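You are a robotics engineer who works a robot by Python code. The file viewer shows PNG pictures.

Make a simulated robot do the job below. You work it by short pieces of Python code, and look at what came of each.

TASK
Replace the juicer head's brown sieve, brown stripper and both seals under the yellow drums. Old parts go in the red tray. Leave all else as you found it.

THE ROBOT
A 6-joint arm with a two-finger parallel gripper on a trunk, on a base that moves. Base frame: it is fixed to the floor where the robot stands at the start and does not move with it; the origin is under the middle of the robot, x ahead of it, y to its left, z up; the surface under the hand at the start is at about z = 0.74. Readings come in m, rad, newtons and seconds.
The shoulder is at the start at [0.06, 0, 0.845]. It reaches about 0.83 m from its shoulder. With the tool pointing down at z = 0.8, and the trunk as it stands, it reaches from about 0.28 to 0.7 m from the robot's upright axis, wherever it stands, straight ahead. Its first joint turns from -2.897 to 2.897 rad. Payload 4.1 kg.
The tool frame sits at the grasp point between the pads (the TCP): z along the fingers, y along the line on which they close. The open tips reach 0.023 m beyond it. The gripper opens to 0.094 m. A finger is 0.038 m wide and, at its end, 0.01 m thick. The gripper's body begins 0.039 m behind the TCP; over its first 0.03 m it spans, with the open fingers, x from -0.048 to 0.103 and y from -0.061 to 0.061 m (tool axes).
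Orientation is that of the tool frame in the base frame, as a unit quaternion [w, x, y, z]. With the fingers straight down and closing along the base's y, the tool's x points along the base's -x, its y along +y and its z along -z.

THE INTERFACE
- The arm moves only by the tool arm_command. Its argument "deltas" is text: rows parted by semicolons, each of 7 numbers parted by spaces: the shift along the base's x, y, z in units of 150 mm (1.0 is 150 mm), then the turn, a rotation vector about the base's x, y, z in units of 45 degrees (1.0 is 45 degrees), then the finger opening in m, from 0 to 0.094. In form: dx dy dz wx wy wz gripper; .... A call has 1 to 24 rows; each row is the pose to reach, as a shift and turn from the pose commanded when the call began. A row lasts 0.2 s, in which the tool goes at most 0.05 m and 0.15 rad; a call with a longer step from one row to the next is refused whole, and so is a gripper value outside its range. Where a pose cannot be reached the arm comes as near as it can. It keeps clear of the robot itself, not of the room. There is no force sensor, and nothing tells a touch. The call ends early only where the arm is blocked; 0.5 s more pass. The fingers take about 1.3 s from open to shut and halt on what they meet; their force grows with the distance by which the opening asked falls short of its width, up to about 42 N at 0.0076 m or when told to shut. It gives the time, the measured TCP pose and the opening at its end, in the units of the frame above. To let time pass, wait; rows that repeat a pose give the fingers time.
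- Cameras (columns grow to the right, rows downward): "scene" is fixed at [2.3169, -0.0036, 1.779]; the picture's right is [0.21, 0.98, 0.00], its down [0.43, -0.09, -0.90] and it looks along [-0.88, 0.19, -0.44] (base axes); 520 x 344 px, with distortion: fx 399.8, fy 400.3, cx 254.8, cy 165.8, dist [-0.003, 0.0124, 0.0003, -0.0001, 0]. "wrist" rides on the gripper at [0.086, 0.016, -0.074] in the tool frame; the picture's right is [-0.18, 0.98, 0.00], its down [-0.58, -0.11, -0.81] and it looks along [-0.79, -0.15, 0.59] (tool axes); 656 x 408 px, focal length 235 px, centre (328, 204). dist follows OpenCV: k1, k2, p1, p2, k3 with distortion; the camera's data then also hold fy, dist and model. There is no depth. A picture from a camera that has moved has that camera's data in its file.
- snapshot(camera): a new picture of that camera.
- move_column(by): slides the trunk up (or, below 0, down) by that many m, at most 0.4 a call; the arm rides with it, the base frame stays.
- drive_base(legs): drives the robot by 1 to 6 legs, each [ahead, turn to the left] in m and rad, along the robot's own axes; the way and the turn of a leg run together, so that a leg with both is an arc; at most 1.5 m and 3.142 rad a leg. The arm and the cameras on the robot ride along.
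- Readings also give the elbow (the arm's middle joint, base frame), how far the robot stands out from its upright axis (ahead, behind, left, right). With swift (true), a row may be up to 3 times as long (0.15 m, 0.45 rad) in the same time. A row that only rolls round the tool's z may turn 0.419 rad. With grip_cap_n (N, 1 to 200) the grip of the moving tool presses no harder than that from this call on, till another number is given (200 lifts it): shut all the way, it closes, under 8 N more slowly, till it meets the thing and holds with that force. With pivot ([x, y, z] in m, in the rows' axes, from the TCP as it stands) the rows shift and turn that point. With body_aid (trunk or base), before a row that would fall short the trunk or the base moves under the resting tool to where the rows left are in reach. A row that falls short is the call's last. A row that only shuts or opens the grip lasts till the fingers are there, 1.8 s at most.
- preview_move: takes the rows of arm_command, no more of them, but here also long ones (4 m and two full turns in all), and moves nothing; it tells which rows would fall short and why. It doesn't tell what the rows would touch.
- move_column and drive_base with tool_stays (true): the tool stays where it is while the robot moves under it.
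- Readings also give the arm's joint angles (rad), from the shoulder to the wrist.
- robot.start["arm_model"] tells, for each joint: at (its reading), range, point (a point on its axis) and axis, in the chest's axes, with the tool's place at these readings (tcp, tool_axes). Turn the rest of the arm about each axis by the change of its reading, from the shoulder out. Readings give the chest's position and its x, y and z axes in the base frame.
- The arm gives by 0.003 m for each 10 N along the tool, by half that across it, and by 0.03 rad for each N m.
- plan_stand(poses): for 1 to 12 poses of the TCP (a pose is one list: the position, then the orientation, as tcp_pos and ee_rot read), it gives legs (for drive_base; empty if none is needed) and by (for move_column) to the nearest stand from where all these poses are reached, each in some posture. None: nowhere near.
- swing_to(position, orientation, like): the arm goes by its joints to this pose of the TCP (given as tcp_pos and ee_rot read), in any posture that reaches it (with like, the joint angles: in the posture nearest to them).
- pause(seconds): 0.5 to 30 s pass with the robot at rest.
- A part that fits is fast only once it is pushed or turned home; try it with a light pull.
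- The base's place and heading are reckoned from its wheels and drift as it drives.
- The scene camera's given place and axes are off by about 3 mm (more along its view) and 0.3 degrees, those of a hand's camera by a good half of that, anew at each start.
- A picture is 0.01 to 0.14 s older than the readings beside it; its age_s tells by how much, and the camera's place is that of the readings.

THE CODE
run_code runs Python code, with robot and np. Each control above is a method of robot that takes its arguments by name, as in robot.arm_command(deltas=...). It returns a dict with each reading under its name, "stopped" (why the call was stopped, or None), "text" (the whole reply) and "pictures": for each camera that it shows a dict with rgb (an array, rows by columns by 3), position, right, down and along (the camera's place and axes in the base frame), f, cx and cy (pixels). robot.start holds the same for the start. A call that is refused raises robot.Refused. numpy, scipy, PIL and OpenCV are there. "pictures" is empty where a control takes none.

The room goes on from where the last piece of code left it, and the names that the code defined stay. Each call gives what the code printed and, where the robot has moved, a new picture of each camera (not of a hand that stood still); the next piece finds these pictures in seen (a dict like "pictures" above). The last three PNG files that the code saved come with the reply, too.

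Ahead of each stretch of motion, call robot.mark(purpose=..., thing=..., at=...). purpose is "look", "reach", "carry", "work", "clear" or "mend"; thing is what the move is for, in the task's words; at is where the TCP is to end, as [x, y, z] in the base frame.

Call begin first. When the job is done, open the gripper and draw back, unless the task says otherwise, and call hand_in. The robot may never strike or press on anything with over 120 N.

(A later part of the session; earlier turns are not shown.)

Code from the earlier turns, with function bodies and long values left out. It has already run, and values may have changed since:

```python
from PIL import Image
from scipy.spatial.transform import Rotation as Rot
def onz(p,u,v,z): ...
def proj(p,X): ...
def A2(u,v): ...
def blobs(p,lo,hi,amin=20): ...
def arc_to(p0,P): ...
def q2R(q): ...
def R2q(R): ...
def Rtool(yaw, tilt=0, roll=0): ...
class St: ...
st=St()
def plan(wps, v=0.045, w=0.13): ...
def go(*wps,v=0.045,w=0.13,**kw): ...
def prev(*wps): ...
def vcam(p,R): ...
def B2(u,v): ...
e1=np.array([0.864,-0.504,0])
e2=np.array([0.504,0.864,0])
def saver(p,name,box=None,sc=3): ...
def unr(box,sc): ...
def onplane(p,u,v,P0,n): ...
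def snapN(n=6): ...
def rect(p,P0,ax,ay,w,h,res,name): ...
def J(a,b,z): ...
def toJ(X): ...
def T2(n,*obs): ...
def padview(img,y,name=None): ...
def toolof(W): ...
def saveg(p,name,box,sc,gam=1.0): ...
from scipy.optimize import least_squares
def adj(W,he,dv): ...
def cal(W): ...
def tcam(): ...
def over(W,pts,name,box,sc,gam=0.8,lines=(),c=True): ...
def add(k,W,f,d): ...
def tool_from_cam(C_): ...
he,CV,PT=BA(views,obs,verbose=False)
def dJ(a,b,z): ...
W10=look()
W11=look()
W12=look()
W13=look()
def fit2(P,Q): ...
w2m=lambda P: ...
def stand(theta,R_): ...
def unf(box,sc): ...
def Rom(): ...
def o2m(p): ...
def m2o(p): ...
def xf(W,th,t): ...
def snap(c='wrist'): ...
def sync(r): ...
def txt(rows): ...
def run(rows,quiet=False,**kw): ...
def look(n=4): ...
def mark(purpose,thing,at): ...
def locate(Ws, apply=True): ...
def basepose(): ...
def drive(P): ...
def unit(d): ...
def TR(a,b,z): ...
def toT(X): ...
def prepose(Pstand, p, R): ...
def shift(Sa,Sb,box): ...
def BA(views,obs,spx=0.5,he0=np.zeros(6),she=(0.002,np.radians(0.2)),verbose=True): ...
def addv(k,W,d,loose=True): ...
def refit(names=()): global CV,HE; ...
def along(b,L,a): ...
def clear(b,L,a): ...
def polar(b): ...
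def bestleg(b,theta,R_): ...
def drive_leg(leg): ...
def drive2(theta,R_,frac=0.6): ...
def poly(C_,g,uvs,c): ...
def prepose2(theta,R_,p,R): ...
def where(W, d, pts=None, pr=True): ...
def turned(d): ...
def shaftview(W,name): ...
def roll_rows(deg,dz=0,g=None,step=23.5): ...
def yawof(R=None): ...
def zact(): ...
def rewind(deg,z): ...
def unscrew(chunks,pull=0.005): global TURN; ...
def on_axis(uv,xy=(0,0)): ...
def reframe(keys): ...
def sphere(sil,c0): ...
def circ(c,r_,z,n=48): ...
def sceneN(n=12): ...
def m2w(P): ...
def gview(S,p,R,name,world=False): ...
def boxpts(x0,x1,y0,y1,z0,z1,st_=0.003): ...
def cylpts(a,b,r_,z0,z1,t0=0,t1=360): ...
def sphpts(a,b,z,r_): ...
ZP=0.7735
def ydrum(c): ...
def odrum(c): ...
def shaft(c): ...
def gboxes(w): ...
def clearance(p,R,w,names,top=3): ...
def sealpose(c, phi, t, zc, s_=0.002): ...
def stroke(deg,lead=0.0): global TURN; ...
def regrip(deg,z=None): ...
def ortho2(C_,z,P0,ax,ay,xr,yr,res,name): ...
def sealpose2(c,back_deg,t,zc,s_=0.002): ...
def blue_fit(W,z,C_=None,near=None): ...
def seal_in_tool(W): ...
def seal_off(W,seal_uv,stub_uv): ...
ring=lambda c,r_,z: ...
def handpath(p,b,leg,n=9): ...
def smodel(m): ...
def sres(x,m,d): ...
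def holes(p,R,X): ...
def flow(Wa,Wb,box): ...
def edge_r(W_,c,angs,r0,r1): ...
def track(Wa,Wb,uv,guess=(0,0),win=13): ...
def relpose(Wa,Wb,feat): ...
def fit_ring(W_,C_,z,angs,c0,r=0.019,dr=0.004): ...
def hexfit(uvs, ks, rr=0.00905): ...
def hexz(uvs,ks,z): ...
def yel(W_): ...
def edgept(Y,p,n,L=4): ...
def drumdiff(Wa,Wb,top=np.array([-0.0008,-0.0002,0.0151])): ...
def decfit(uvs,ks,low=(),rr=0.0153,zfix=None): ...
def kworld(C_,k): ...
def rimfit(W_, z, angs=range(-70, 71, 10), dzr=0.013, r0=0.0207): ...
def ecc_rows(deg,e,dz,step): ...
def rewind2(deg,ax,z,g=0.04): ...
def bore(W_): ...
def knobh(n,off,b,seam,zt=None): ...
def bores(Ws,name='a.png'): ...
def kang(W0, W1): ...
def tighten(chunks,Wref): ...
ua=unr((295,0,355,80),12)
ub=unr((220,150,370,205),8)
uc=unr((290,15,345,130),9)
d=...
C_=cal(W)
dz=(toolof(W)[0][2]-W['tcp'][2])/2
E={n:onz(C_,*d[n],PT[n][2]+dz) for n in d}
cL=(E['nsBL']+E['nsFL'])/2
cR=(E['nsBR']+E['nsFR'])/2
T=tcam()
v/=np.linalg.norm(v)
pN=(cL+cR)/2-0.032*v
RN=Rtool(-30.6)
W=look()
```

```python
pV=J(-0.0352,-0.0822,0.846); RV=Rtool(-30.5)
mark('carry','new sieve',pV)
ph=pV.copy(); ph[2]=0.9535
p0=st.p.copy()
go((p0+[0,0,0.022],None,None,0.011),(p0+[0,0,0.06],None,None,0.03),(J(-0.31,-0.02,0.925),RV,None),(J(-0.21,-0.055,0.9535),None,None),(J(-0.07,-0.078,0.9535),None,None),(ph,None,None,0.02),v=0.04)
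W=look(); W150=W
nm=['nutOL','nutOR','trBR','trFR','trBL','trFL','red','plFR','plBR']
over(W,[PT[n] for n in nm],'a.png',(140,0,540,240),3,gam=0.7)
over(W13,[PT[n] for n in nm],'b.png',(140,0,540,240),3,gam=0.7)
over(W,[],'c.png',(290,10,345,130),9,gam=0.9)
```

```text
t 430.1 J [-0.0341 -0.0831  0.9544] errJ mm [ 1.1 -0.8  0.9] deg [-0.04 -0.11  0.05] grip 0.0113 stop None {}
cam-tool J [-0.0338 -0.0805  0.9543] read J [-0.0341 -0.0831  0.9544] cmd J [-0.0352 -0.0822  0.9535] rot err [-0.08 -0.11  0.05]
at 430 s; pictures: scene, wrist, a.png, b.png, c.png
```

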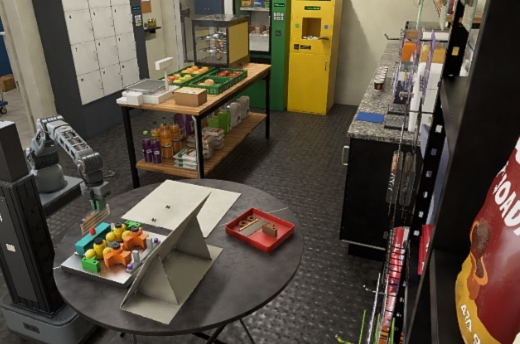

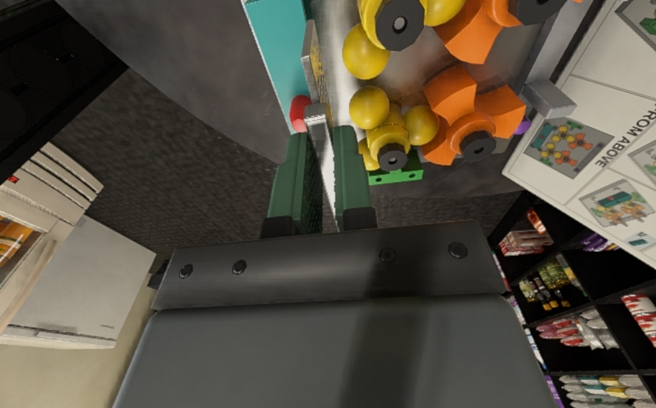

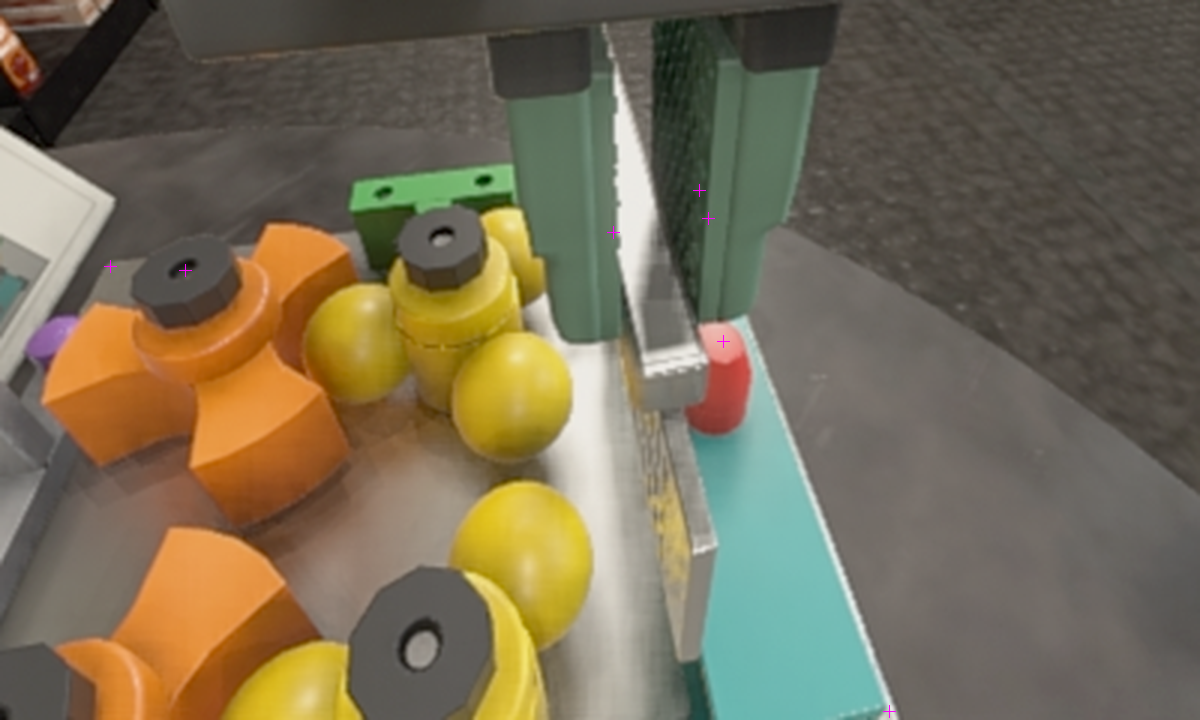

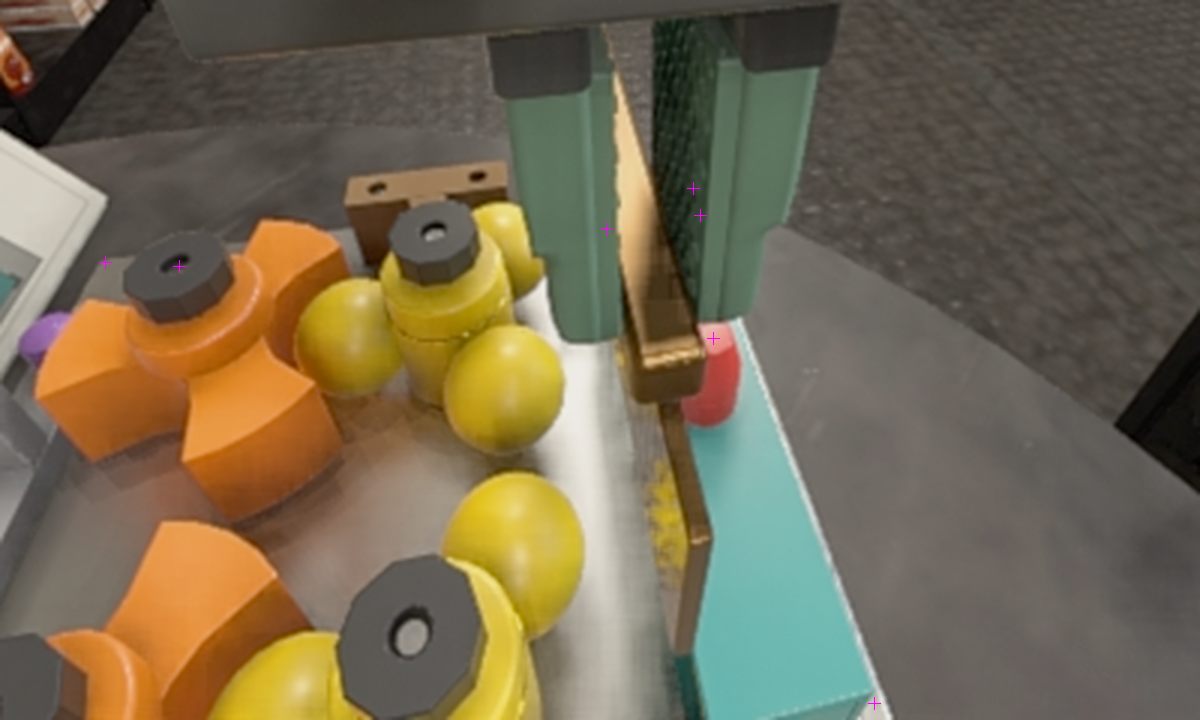

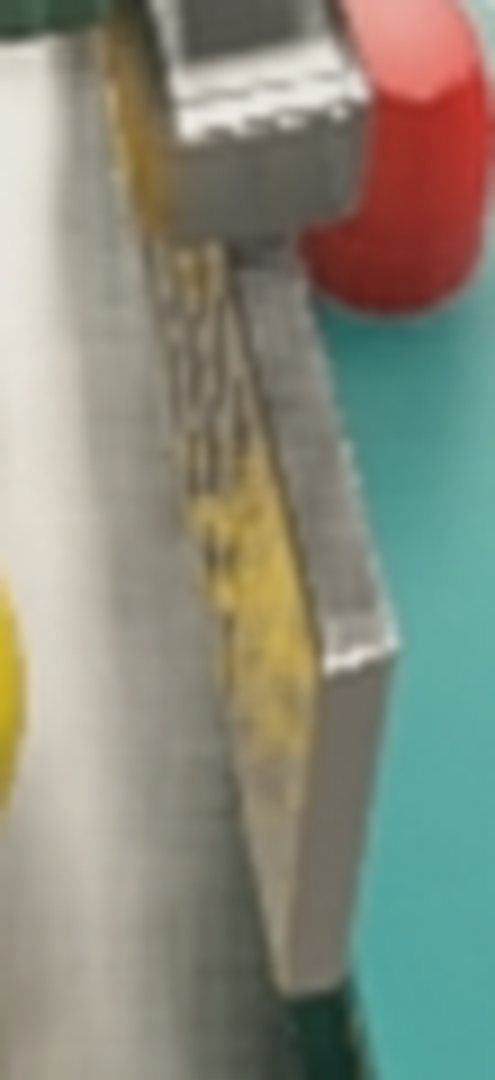

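```python
uc=unr((290,10,345,130),9); T=tcam()
old={'r1':uc(172,108),'r2':uc(365,68),'pt':uc(346,630),'pb':uc(293,972)}; new={'r1':uc(177,133),'r2':uc(370,92),'pt':uc(360,657),'pb':uc(311,994)}
zz={'r1':0.018,'r2':0.018,'pt':0.0292,'pb':0.072}
P0={k:onz(T,*old[k],zz[k]) for k in old}
so=least_squares(lambda x:np.r_[np.concatenate([proj(T,[Rot.from_rotvec(x[3:]).apply(P0[k]-[0,0,0.02])+[0,0,0.02]+x[:3]])[0]-new[k] for k in old])/0.3,x[1]/0.0002,x[5]/0.003,x[4]/0.005],np.zeros(6),x_scale=0.001)
print('in hand: mm',(so.x[:3]*1000).round(2),'deg',np.degrees(so.x[3:]).round(2),so.fun.round(1)); XS=so.x
u3=unr((140,0,540,240),3)
fS=[(u3(178,264),0.853),(u3(108,199),0.752),(u3(95,461),0.783),(u3(182,461),0.823),(u3(163,522),0.823),(u3(262,220),0.823),(u3(872,692),0.8235),(u3(434,231),0.851),(u3(411,634),0.851),(u3(708,424),0.8235),(u3(343,455),0.783),(u3(36,392),0.823)]
C150=relpose(W13,W150,fS)
Mc=lambda C:Rot.from_matrix(np.c_[C['right'],C['down'],C['along']])
rv=np.degrees((Mc(C150)*Mc(cal(W13)).inv()).as_rotvec()); print('rot J',rv@e1,rv@e2,rv[2])
over(W12,[],'a.png',(270,0,370,75),12,gam=0.7)
over(W11,[],'b.png',(270,0,370,75),12,gam=0.7)
```

```text
in hand: mm [ 0.98 -0.07  0.67] deg [ 0.77  0.06 -0.1 ] [-0.3 -0.1 -0.5  0.4  1.1 -0.4 -0.2  0.1 -0.4 -0.6  0.2]
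dJ mm [2.94 2.08 0.6 ] res [ 0.1  0.   0.1  0.1  0.2  0.1 10.3  0.1  0.3  1.3  0.1  0.2]
rot J 0.016855739946789544 -0.0006571522210098294 0.42318480938435327
at 430 s; pictures: a.png, b.png
```

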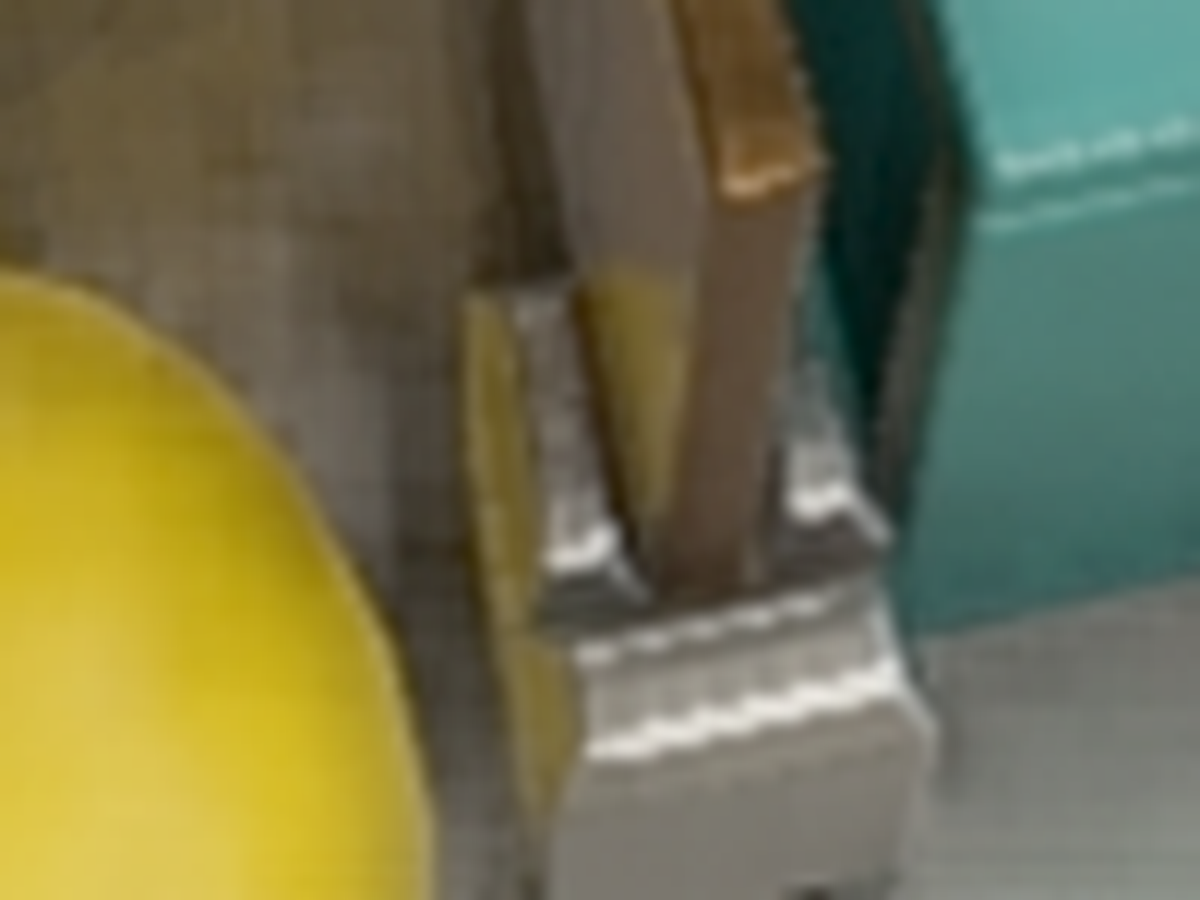

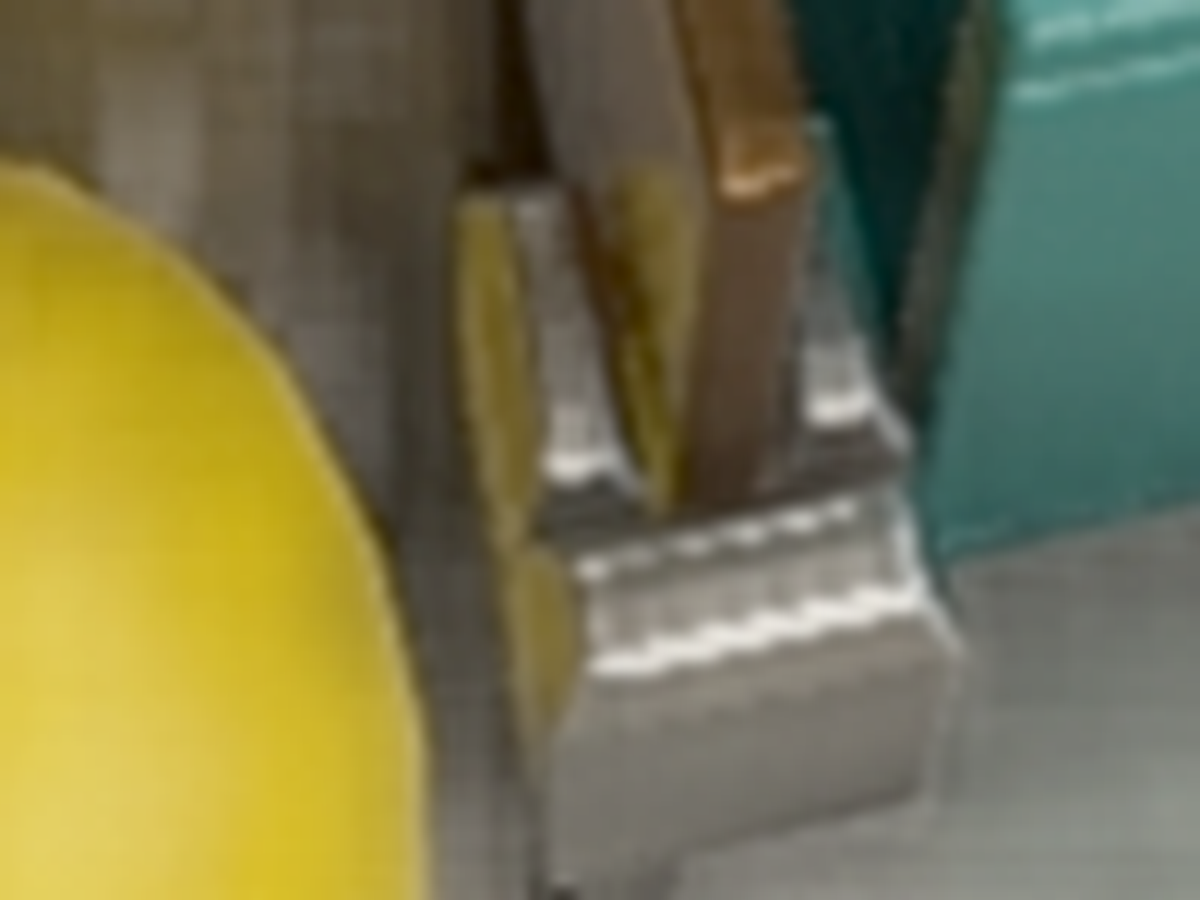

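```python
p=dJ(-0.0018,-0.0016,0); RV=Rtool(-31.0)
go((np.r_[p[:2],0.935],RV,None,0.02),(np.r_[p[:2],0.885],None,None,0.025),(np.r_[p[:2],0.8705],None,None,0.01))
W=look(); W151=W
over(W,[],'a.png',(270,0,370,75),12,gam=0.7)
over(W,[],'b.png',(180,0,560,240),3,gam=0.7)
over(W12,[],'c.png',(180,0,560,240),3,gam=0.7)
```

```text
t 431.5 J [-0.0362 -0.0831  0.8702] errJ mm [ 0.8  0.7 -0.3] deg [-0.14 -0.07  0.07] grip 0.0113 stop None {}
cam-tool J [-0.0368 -0.083   0.871 ] read J [-0.0362 -0.0831  0.8702] cmd J [-0.037  -0.0838  0.8705] rot err [-0.03 -0.1   0.05]
at 431 s; pictures: scene, wrist, a.png, b.png, c.png
```

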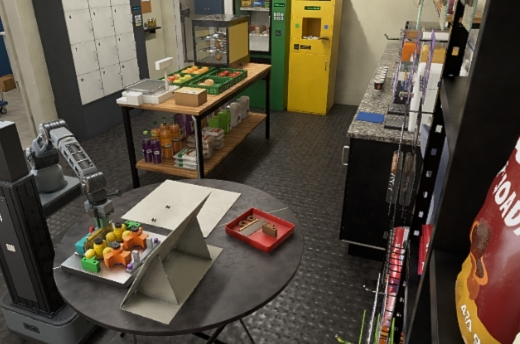

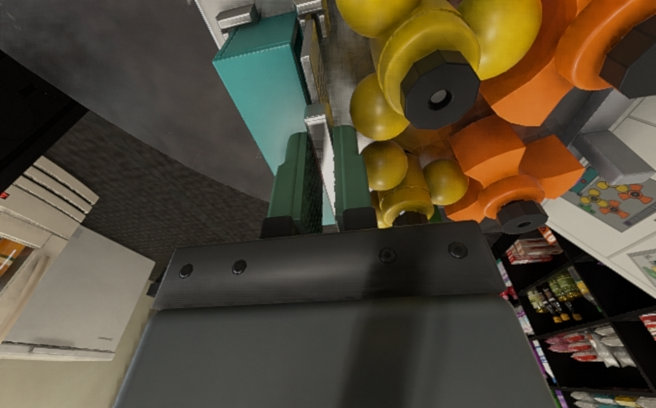

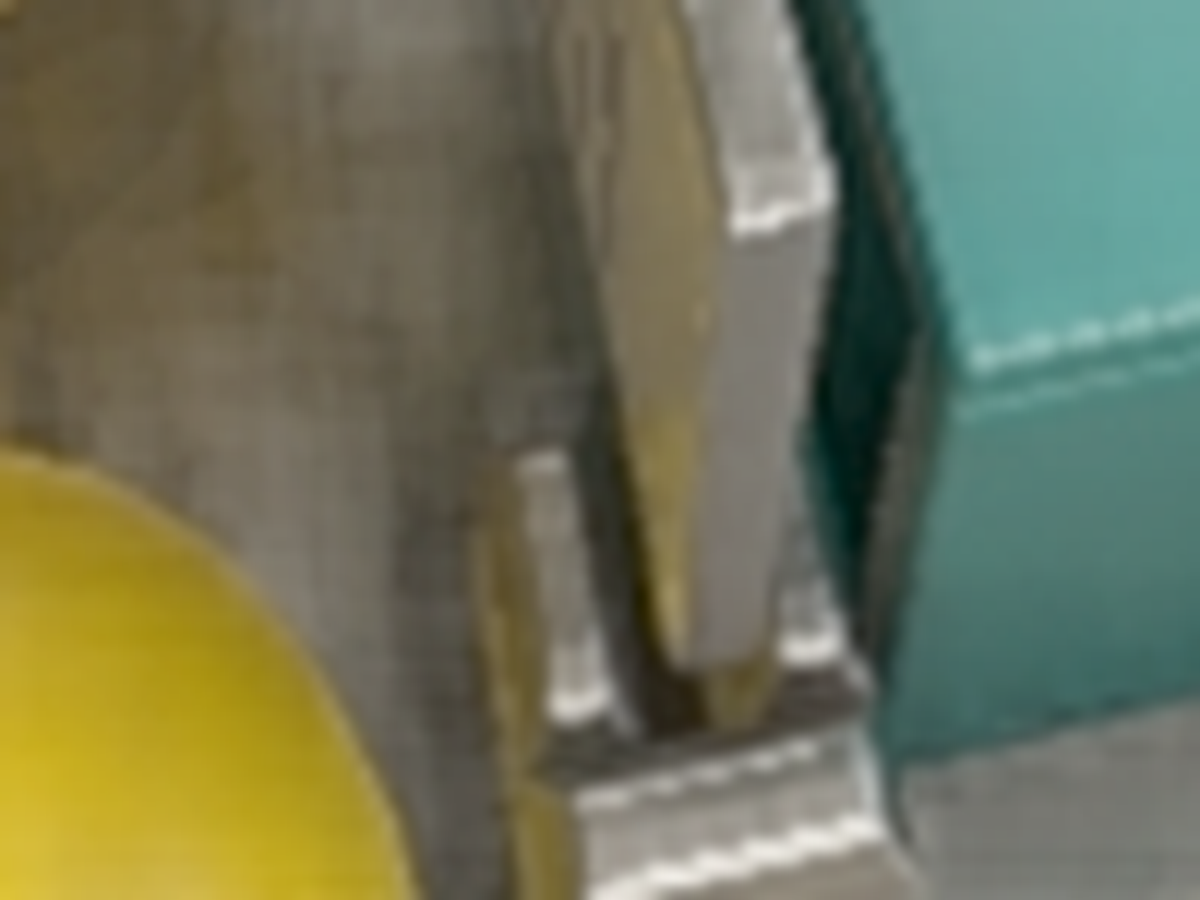

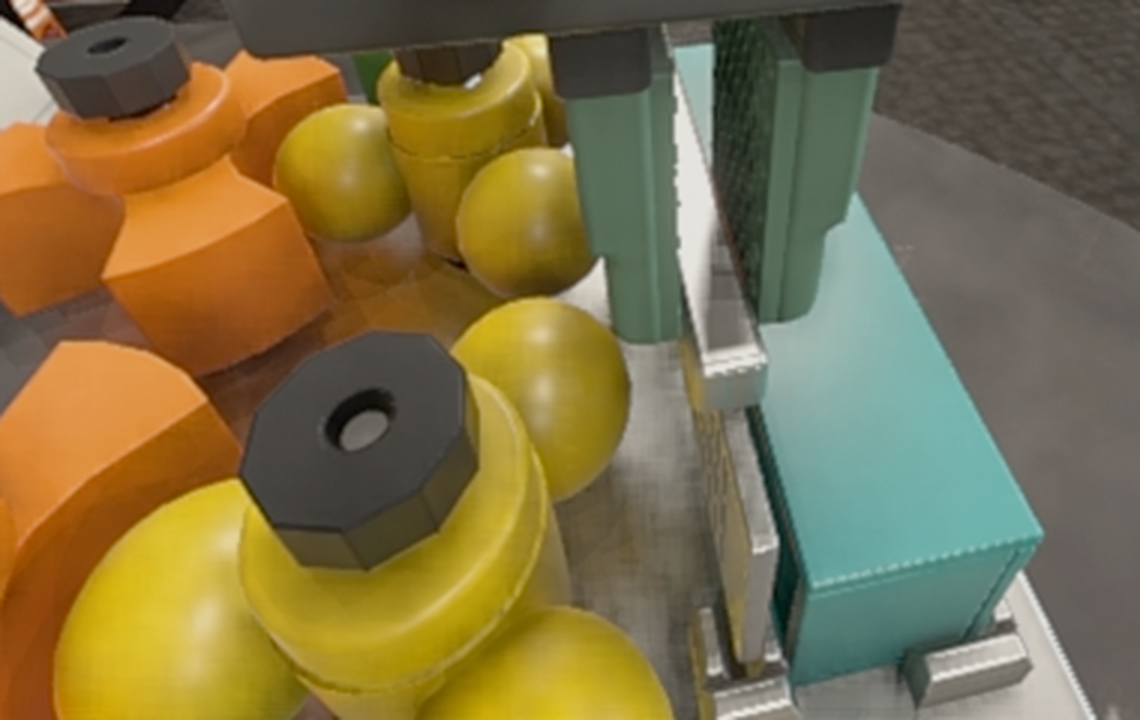

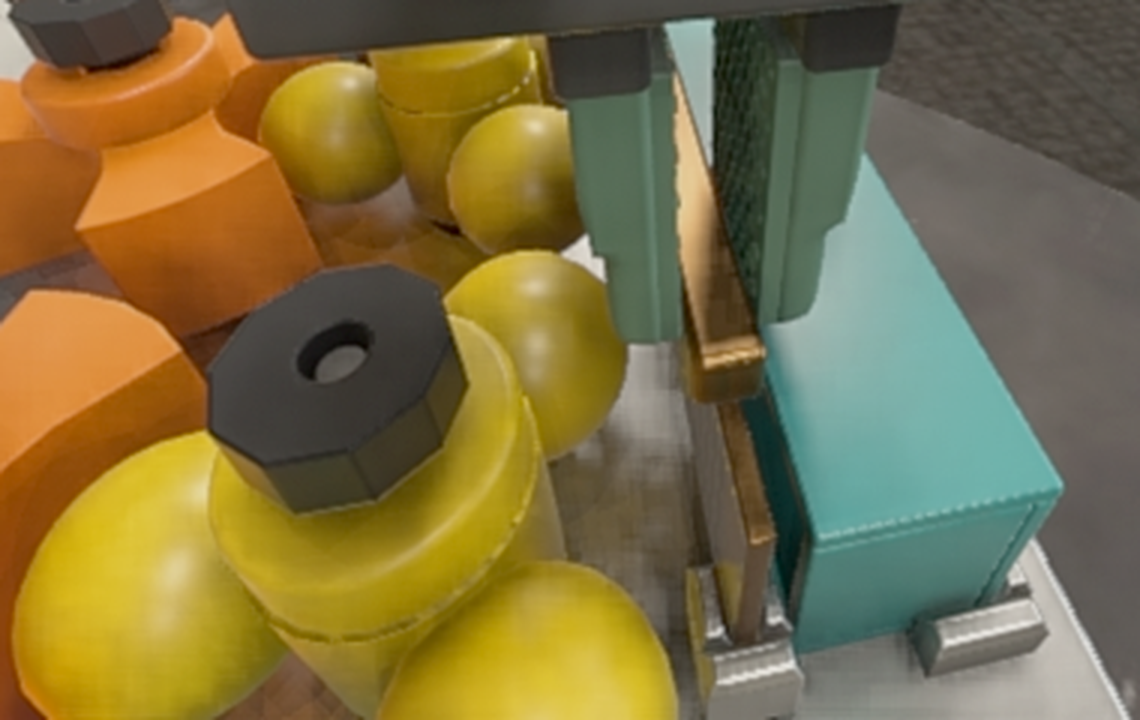

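```python
u3=unr((180,0,560,240),3)
fS2=[(u3(1061,487),0.8235),(u3(814,542),0.8235),(u3(926,673),ZP),(u3(710,670),0.792),(u3(795,655),0.792),(u3(30,291),0.823),(u3(77,230),0.823),(u3(268,150),0.823),(u3(215,113),0.823),(u3(337,360),0.851),(u3(1035,540),ZP),(u3(93,68),0.84)]
def rel2(Wa,Wb,f):
    C=relpose(Wa,Wb,f); rv=np.degrees((Mc(C)*Mc(cal(Wa)).inv()).as_rotvec()); print('rot J',np.round([rv@e1,rv@e2,rv[2]],2))
    def ends(C_,X):
        Mt=Mc(T); f_=lambda q:toJ(C_['position']+(Mc(C_)*Mt.inv()).apply(Rot.from_rotvec(X[3:]).apply(np.array(q)-[0,0,0.02])+[0,0,0.02]+X[:3]-T['position']))
        return np.array([f_(P0['pb']),f_(P0['pb']-[0.159,0,0])])
    print('bottom corners new - old, mm\n',((ends(C,XS)-ends(cal(Wa),np.zeros(6)))*1000).round(1))
rel2(W12,W151,fS2)
```

```text
dJ mm [ 1.4  -0.36 13.13] res [0.2 0.2 0.2 0.4 0.1 0.2 0.1 0.1 0.1 0.2 0.2 0.3]
rot J [ 0.2  -0.09 -0.09]
bottom corners new - old, mm
 [[ 0.5 -0.9 12.4]
 [ 0.5 -0.9 12.5]]
at 431 s; pictures: none, as the robot has not moved
```

```python
p=dJ(-0.0004,0.0008,0)
r=go((np.r_[p[:2],0.868],None,None),(np.r_[p[:2],0.854],None,None,0.005))
W=look(); W152=W
over(W,[],'a.png',(270,0,370,75),12,gam=0.7)
rel2(W12,W152,fS2)
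```

```text
t 432.5 J [-0.0365 -0.0843  0.8545] errJ mm [ 0.9 -1.3  0.5] deg [ 0.15 -0.29  0.19] grip 0.0113 stop None {}
cam-tool J [-0.0358 -0.083   0.8551] read J [-0.0365 -0.0843  0.8545] cmd J [-0.0374 -0.083   0.854 ] rot err [ 0.15 -0.14  0.01]
dJ mm [ 1.67 -0.35 -3.16] res [0.2 0.3 0.3 0.1 0.  0.  0.3 0.3 0.2 0.2 0.2 0.3]
rot J [ 0.43 -0.11 -0.06]
bottom corners new - old, mm
 [[ 0.8 -0.6 -3.9]
 [ 0.8 -0.5 -3.7]]
at 433 s; pictures: scene, wrist, a.png
```

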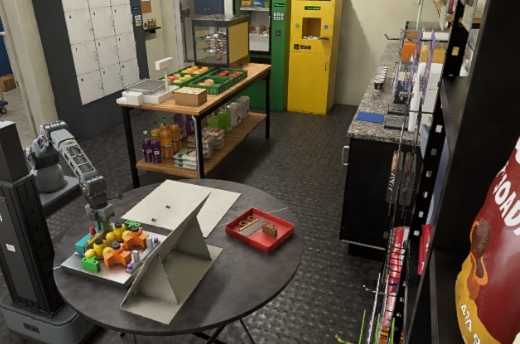

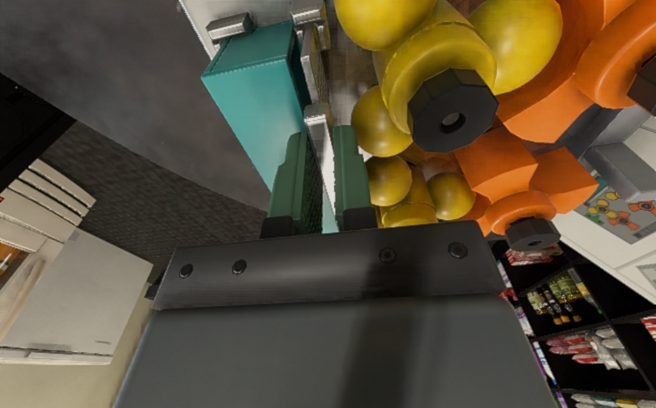

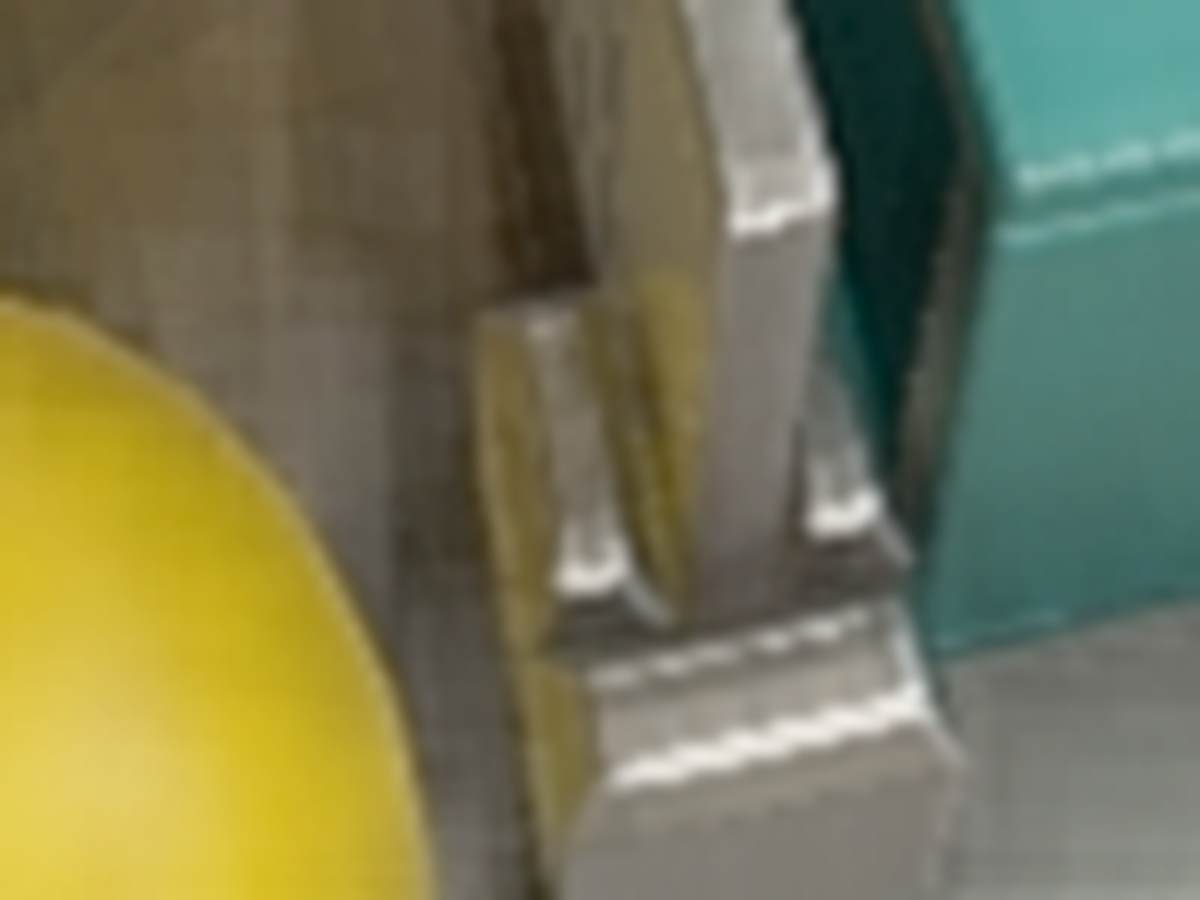

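```python
p=dJ(-0.0003,0.0002,0)
mark('work','new sieve',np.r_[p[:2],0.8465])
r=go((np.r_[p[:2],0.8410],None,None,0.004))
W=look(); W153=W
over(W,[],'a.png',(250,0,380,150),7,gam=0.7)
over(W11,[],'b.png',(250,0,380,150),7,gam=0.7)
uv0=np.array([f[0] for f in fS2]); P_=np.array([onz(cal(W12),*uv,z) for uv,z in fS2]); g_=proj(cal(W11),P_); uv11,_=track(W12,W11,uv0,g_-uv0)
fS3=[(tuple(u),z) for u,(_,z) in zip(uv11,fS2) if 3<u[0]<650 and 3<u[1]<400]
rel2(W11,W153,fS3)
```

```text
t 433.5 J [-0.036  -0.0832  0.8475] errJ mm [ 1.7 -0.3  6.5] deg [0.07 0.22 0.07] grip 0.0113 stop None {}
cam-tool J [-0.036  -0.0821  0.847 ] read J [-0.036  -0.0832  0.8475] cmd J [-0.0377 -0.0828  0.841 ] rot err [0.04 0.13 0.02]
dJ mm [1.43 0.25 0.59] res [0.1 0.1 0.5 0.1 0.2 0.1 0.3 0.3 0.1 0.2 0.3 0.2]
rot J [ 0.2   0.07 -0.06]
bottom corners new - old, mm
 [[ 0.3 -0.3  0. ]
 [ 0.3 -0.2 -0.4]]
at 434 s; pictures: scene, wrist, a.png, b.png
```

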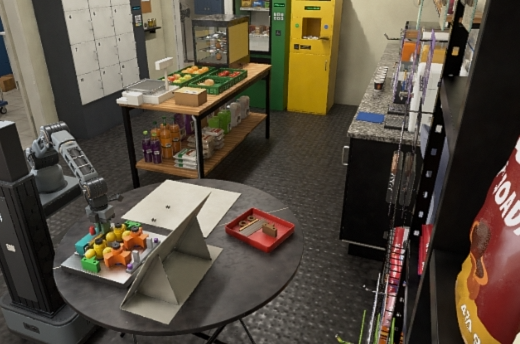

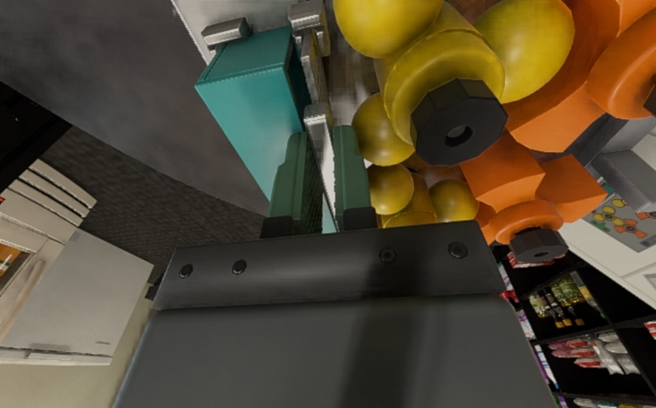

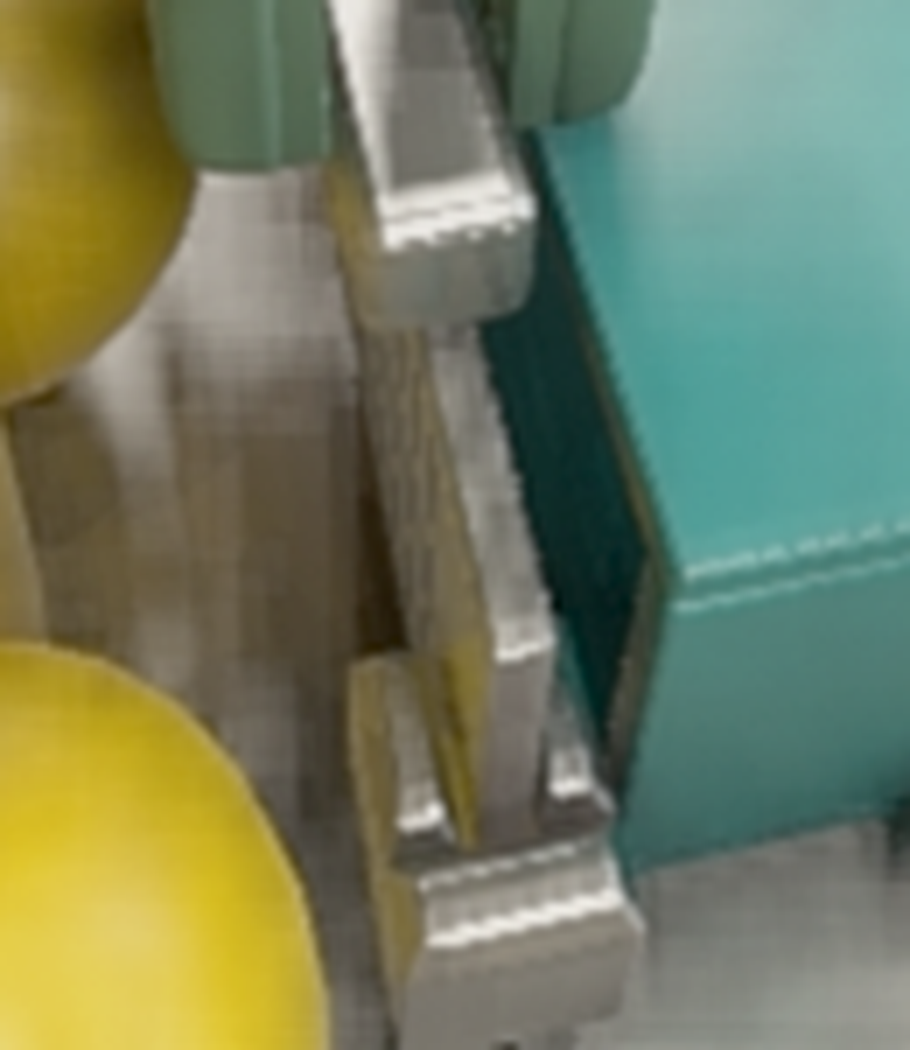

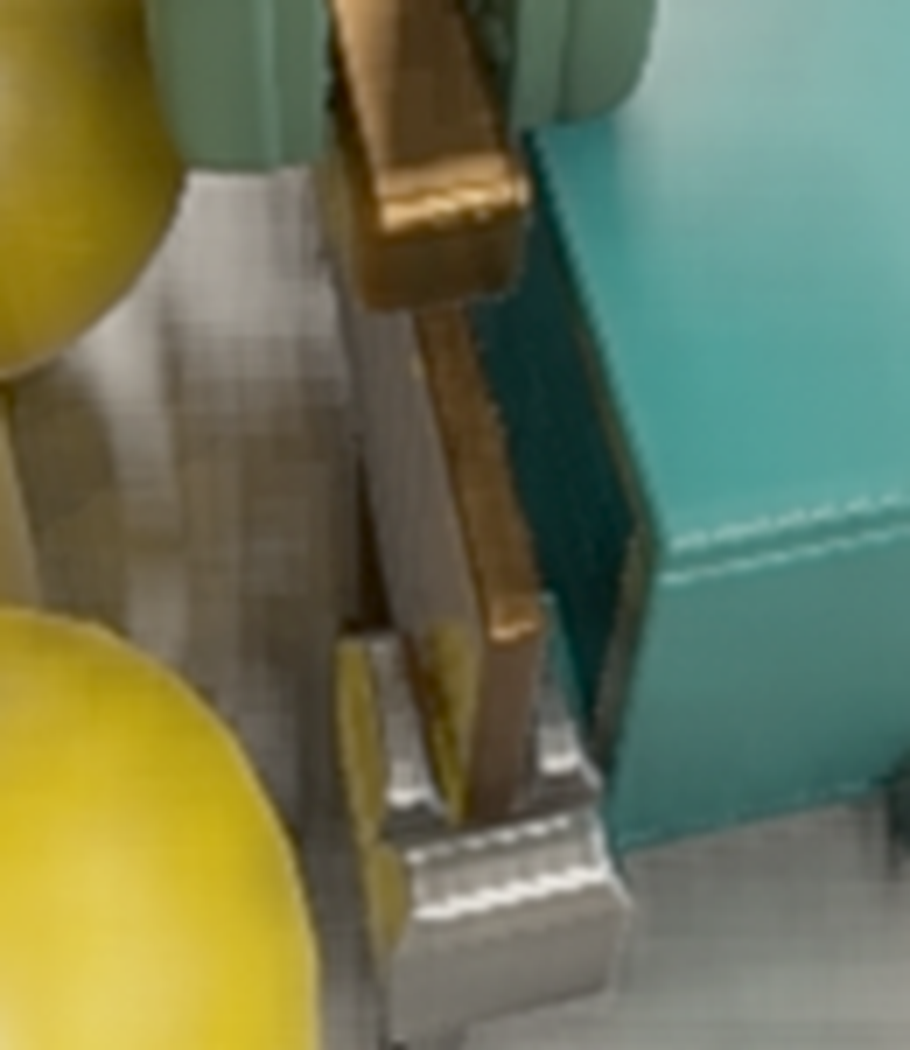

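```python
r=go((np.r_[st.p[:2],0.8502],None,None,0.005))
W=look(); W154=W
rel2(W11,W154,fS3)
over(W,[],'a.png',(250,0,380,150),6,gam=0.7)
```

```text
t 434.4 J [-0.0359 -0.0841  0.8503] errJ mm [ 1.9 -1.3  0.1] deg [ 0.22 -0.07  0.07] grip 0.0113 stop None {}
cam-tool J [-0.0368 -0.0832  0.8503] read J [-0.0359 -0.0841  0.8503] cmd J [-0.0377 -0.0828  0.8502] rot err [0.24 0.04 0.09]
dJ mm [ 1.44 -0.09  3.74] res [0.2 0.2 0.4 0.1 0.  0.1 0.4 0.2 0.1 0.  0.3 0.1]
rot J [ 0.46  0.13 -0.05]
bottom corners new - old, mm
 [[ 0.2 -0.3  3.2]
 [ 0.2 -0.2  2.7]]
at 434 s; pictures: scene, wrist, a.png
```

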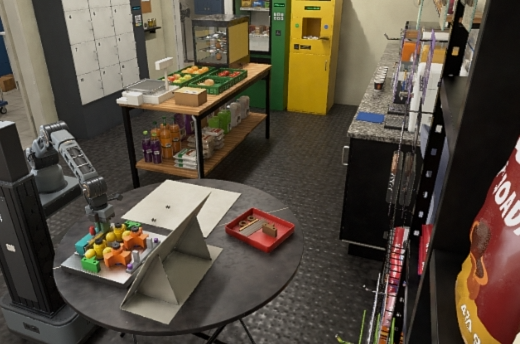

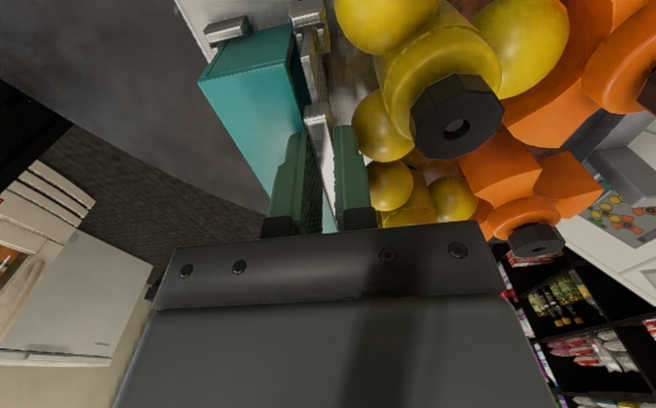

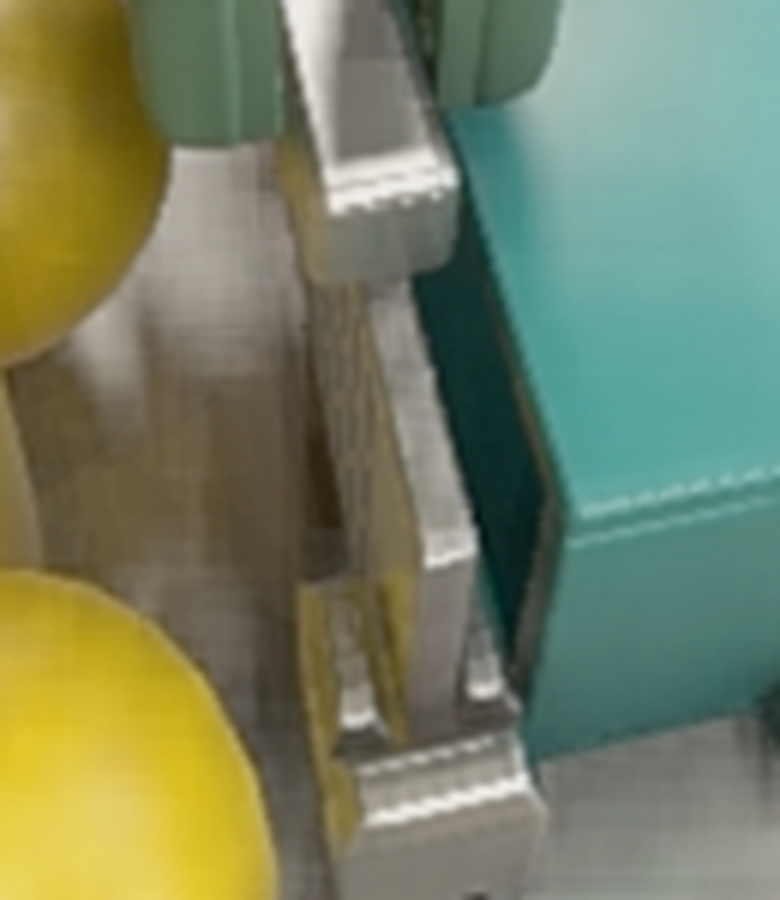

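```python
C11=relpose(W11,W10,fS3)
rv=np.degrees((Mc(C11)*Mc(cal(W11)).inv()).as_rotvec()); print('rot J',np.round([rv@e1,rv@e2,rv[2]],2))
# the old sieve's corners, W11 (gripped) against W10 (fingers open), beyond what the hand's own move explains
pts=[old['r1'],old['r2'],old['pt']]; zs=[0.828,0.828,0.8168]
uv10,_=track(W11,W10,pts,np.zeros((3,2)),win=7); P_=np.array([onz(cal(W11),*u,z) for u,z in zip(pts,zs)])
print('seen shift',(uv10-np.array(pts)).round(2)); print('if it stood still',(proj(C11,P_)-np.array(pts)).round(2))
for n in range(15,23):
    w_=globals().get('W%d'%n)
    if w_ is not None: print(n,toJ(toolof(w_)[0]),toJ(w_['tcp']) if 'tcp' in w_ else None,toJ(w_['cmd']) if 'cmd' in w_ else None)
for n in (10,11,12,13):
    w_=globals().get('W%d'%n); print(n,toJ(w_['tcp']),toJ(w_['cmd']) if 'cmd' in w_ else None)
im=np.concatenate([np.array(Image.fromarray((255*(w_['rgb']/255.)**0.7).astype(np.uint8)).crop((280,0,360,140)).resize((560,980),Image.LANCZOS).rotate(180)) for w_ in (W10,W11)],1); Image.fromarray(im).save('c.png')
```

```text
dJ mm [-0.25 -1.2  -0.17] res [0.3 0.3 0.3 0.4 0.3 0.2 0.1 0.1 0.2 0.2 0.  0.3]
rot J [-0.01  0.06  0.06]
seen shift [[4.78 0.27]
 [4.63 0.46]
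 [4.8  0.19]]
if it stood still [[2.82 0.29]
 [2.75 0.27]
 [3.13 0.29]]
15 [-0.4097  0.4179  0.8761] [-0.4094  0.4171  0.8751] [-0.4082  0.4171  0.8745]
16 [-0.4252  0.3804  0.8807] [-0.4255  0.3812  0.8807] [-0.4206  0.3807  0.8802]
17 [-0.3821 -0.1296  0.9408] [-0.383 -0.131  0.942] [-0.3838 -0.1335  0.94  ]
18 [0.0832 0.0159 0.9404] [0.0834 0.0152 0.9407] [0.0488 0.0326 0.9406]
19 [ 0.1248 -0.02    0.8458] [ 0.1272 -0.0213  0.8459] [ 0.1271 -0.0197  0.845 ]
20 [ 0.1273 -0.0184  0.8216] [ 0.1273 -0.0208  0.8214] [ 0.1271 -0.0195  0.8235]
21 [ 0.1271 -0.0195  0.8435] [ 0.1281 -0.0198  0.8421] [ 0.1271 -0.0195  0.8415]
22 [ 0.1257 -0.018   0.8714] [ 0.1272 -0.0188  0.8693] [ 0.1271 -0.0195  0.8715]
10 [-0.0365 -0.0839  0.8461] [-0.035  -0.0847  0.8452]
11 [-0.0363 -0.0822  0.8453] [-0.035  -0.0837  0.8439]
12 [-0.0369 -0.0825  0.8589] [-0.035  -0.0837  0.8589]
13 [-0.0364 -0.0819  0.9528] [-0.035  -0.0837  0.9539]
at 434 s; pictures: c.png
```

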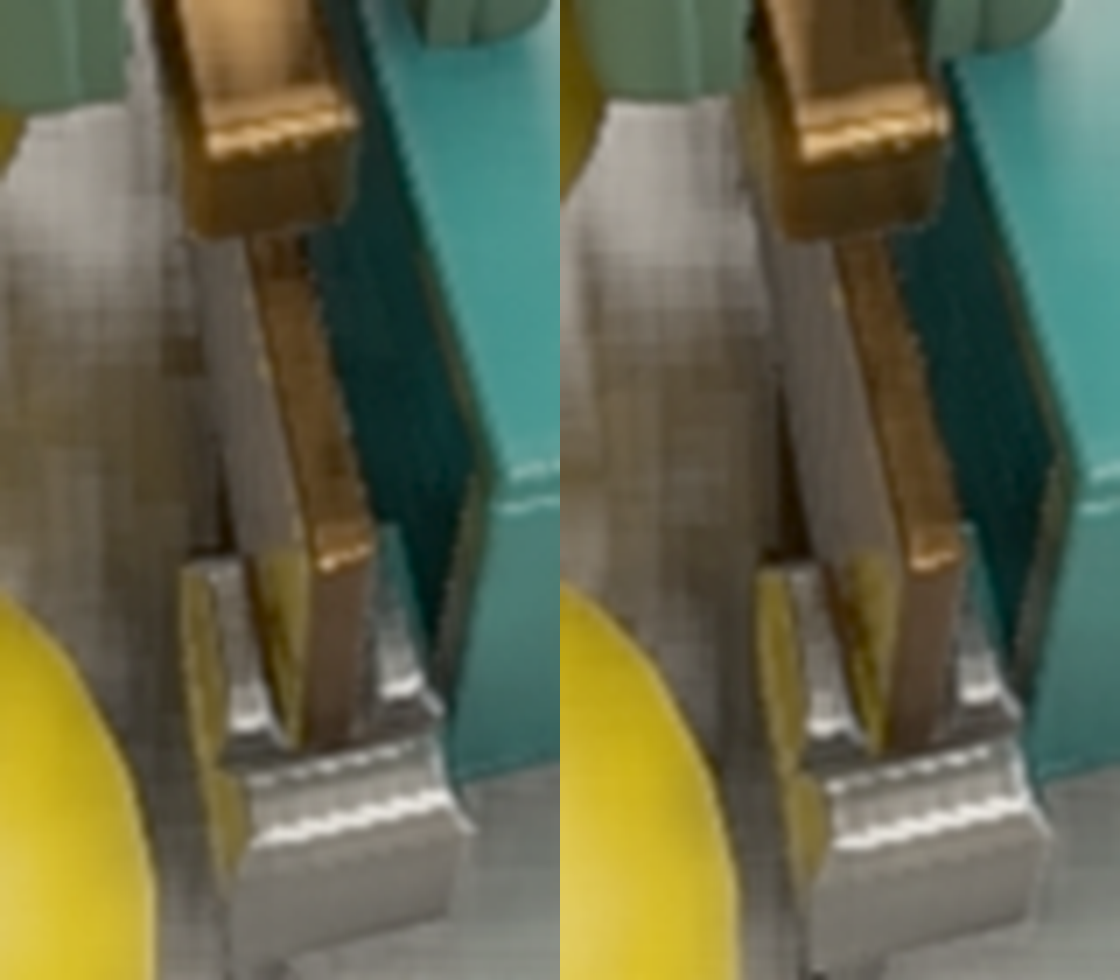

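```python
r=go((np.r_[st.p[:2],0.8425],None,None,0.004))
W=look(); W155=W; rel2(W11,W155,fS3)
p=st.p.copy(); pE=J(-0.075,-0.10,1.0)
mark('clear','new sieve',pE)
go((np.r_[p[:2],0.8470],None,None),(None,None,0.019),quiet=True)
W=look(); W156=W
over(W,[],'a.png',(250,0,380,150),6,gam=0.7)
go((np.r_[p[:2],0.885],None,0.019,0.02),(np.r_[p[:2],0.93],None,0.045,0.04),(pE,None,0.08),v=0.045)
W=look(); W157=W
over(W,[],'b.png',(140,0,620,240),2.8,gam=0.75)
S=snap('scene'); Image.fromarray(S['rgb']).crop((40,160,320,344)).resize((1400,920),Image.LANCZOS).save('c.png')
```

```text
t 435.0 J [-0.0359 -0.0843  0.8459] errJ mm [ 1.9 -1.5  3.4] deg [ 0.22 -0.07  0.07] grip 0.0113 stop None {}
cam-tool J [-0.0374 -0.0841  0.8478] read J [-0.0359 -0.0843  0.8459] cmd J [-0.0377 -0.0828  0.8425] rot err [ 0.13 -0.11  0.06]
dJ mm [ 0.97 -0.14  0.56] res [0.2 0.2 0.4 0.2 0.1 0.3 0.3 0.5 0.2 0.2 0.2 0.2]
rot J [ 0.5   0.1  -0.06]
bottom corners new - old, mm
 [[-0.2 -0.3  0. ]
 [-0.2 -0.2 -0.4]]
cam-tool J [-0.0375 -0.0838  0.8462] read J [-0.037  -0.084   0.8457] cmd J [-0.0377 -0.0828  0.847 ] rot err [0.01 0.09 0.06]
t 437.7 J [-0.0742 -0.1025  1.0029] errJ mm [ 0.8 -2.4  2.9] deg [ 0.18 -0.18  0.07] grip 0.0803 stop None {}
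cam-tool J [-0.0749 -0.103   1.0027] read J [-0.0742 -0.1025  1.0029] cmd J [-0.075  -0.1001  1.    ] rot err [ 0.11 -0.13  0.03]
at 438 s; pictures: scene, wrist, a.png, b.png, c.png
```

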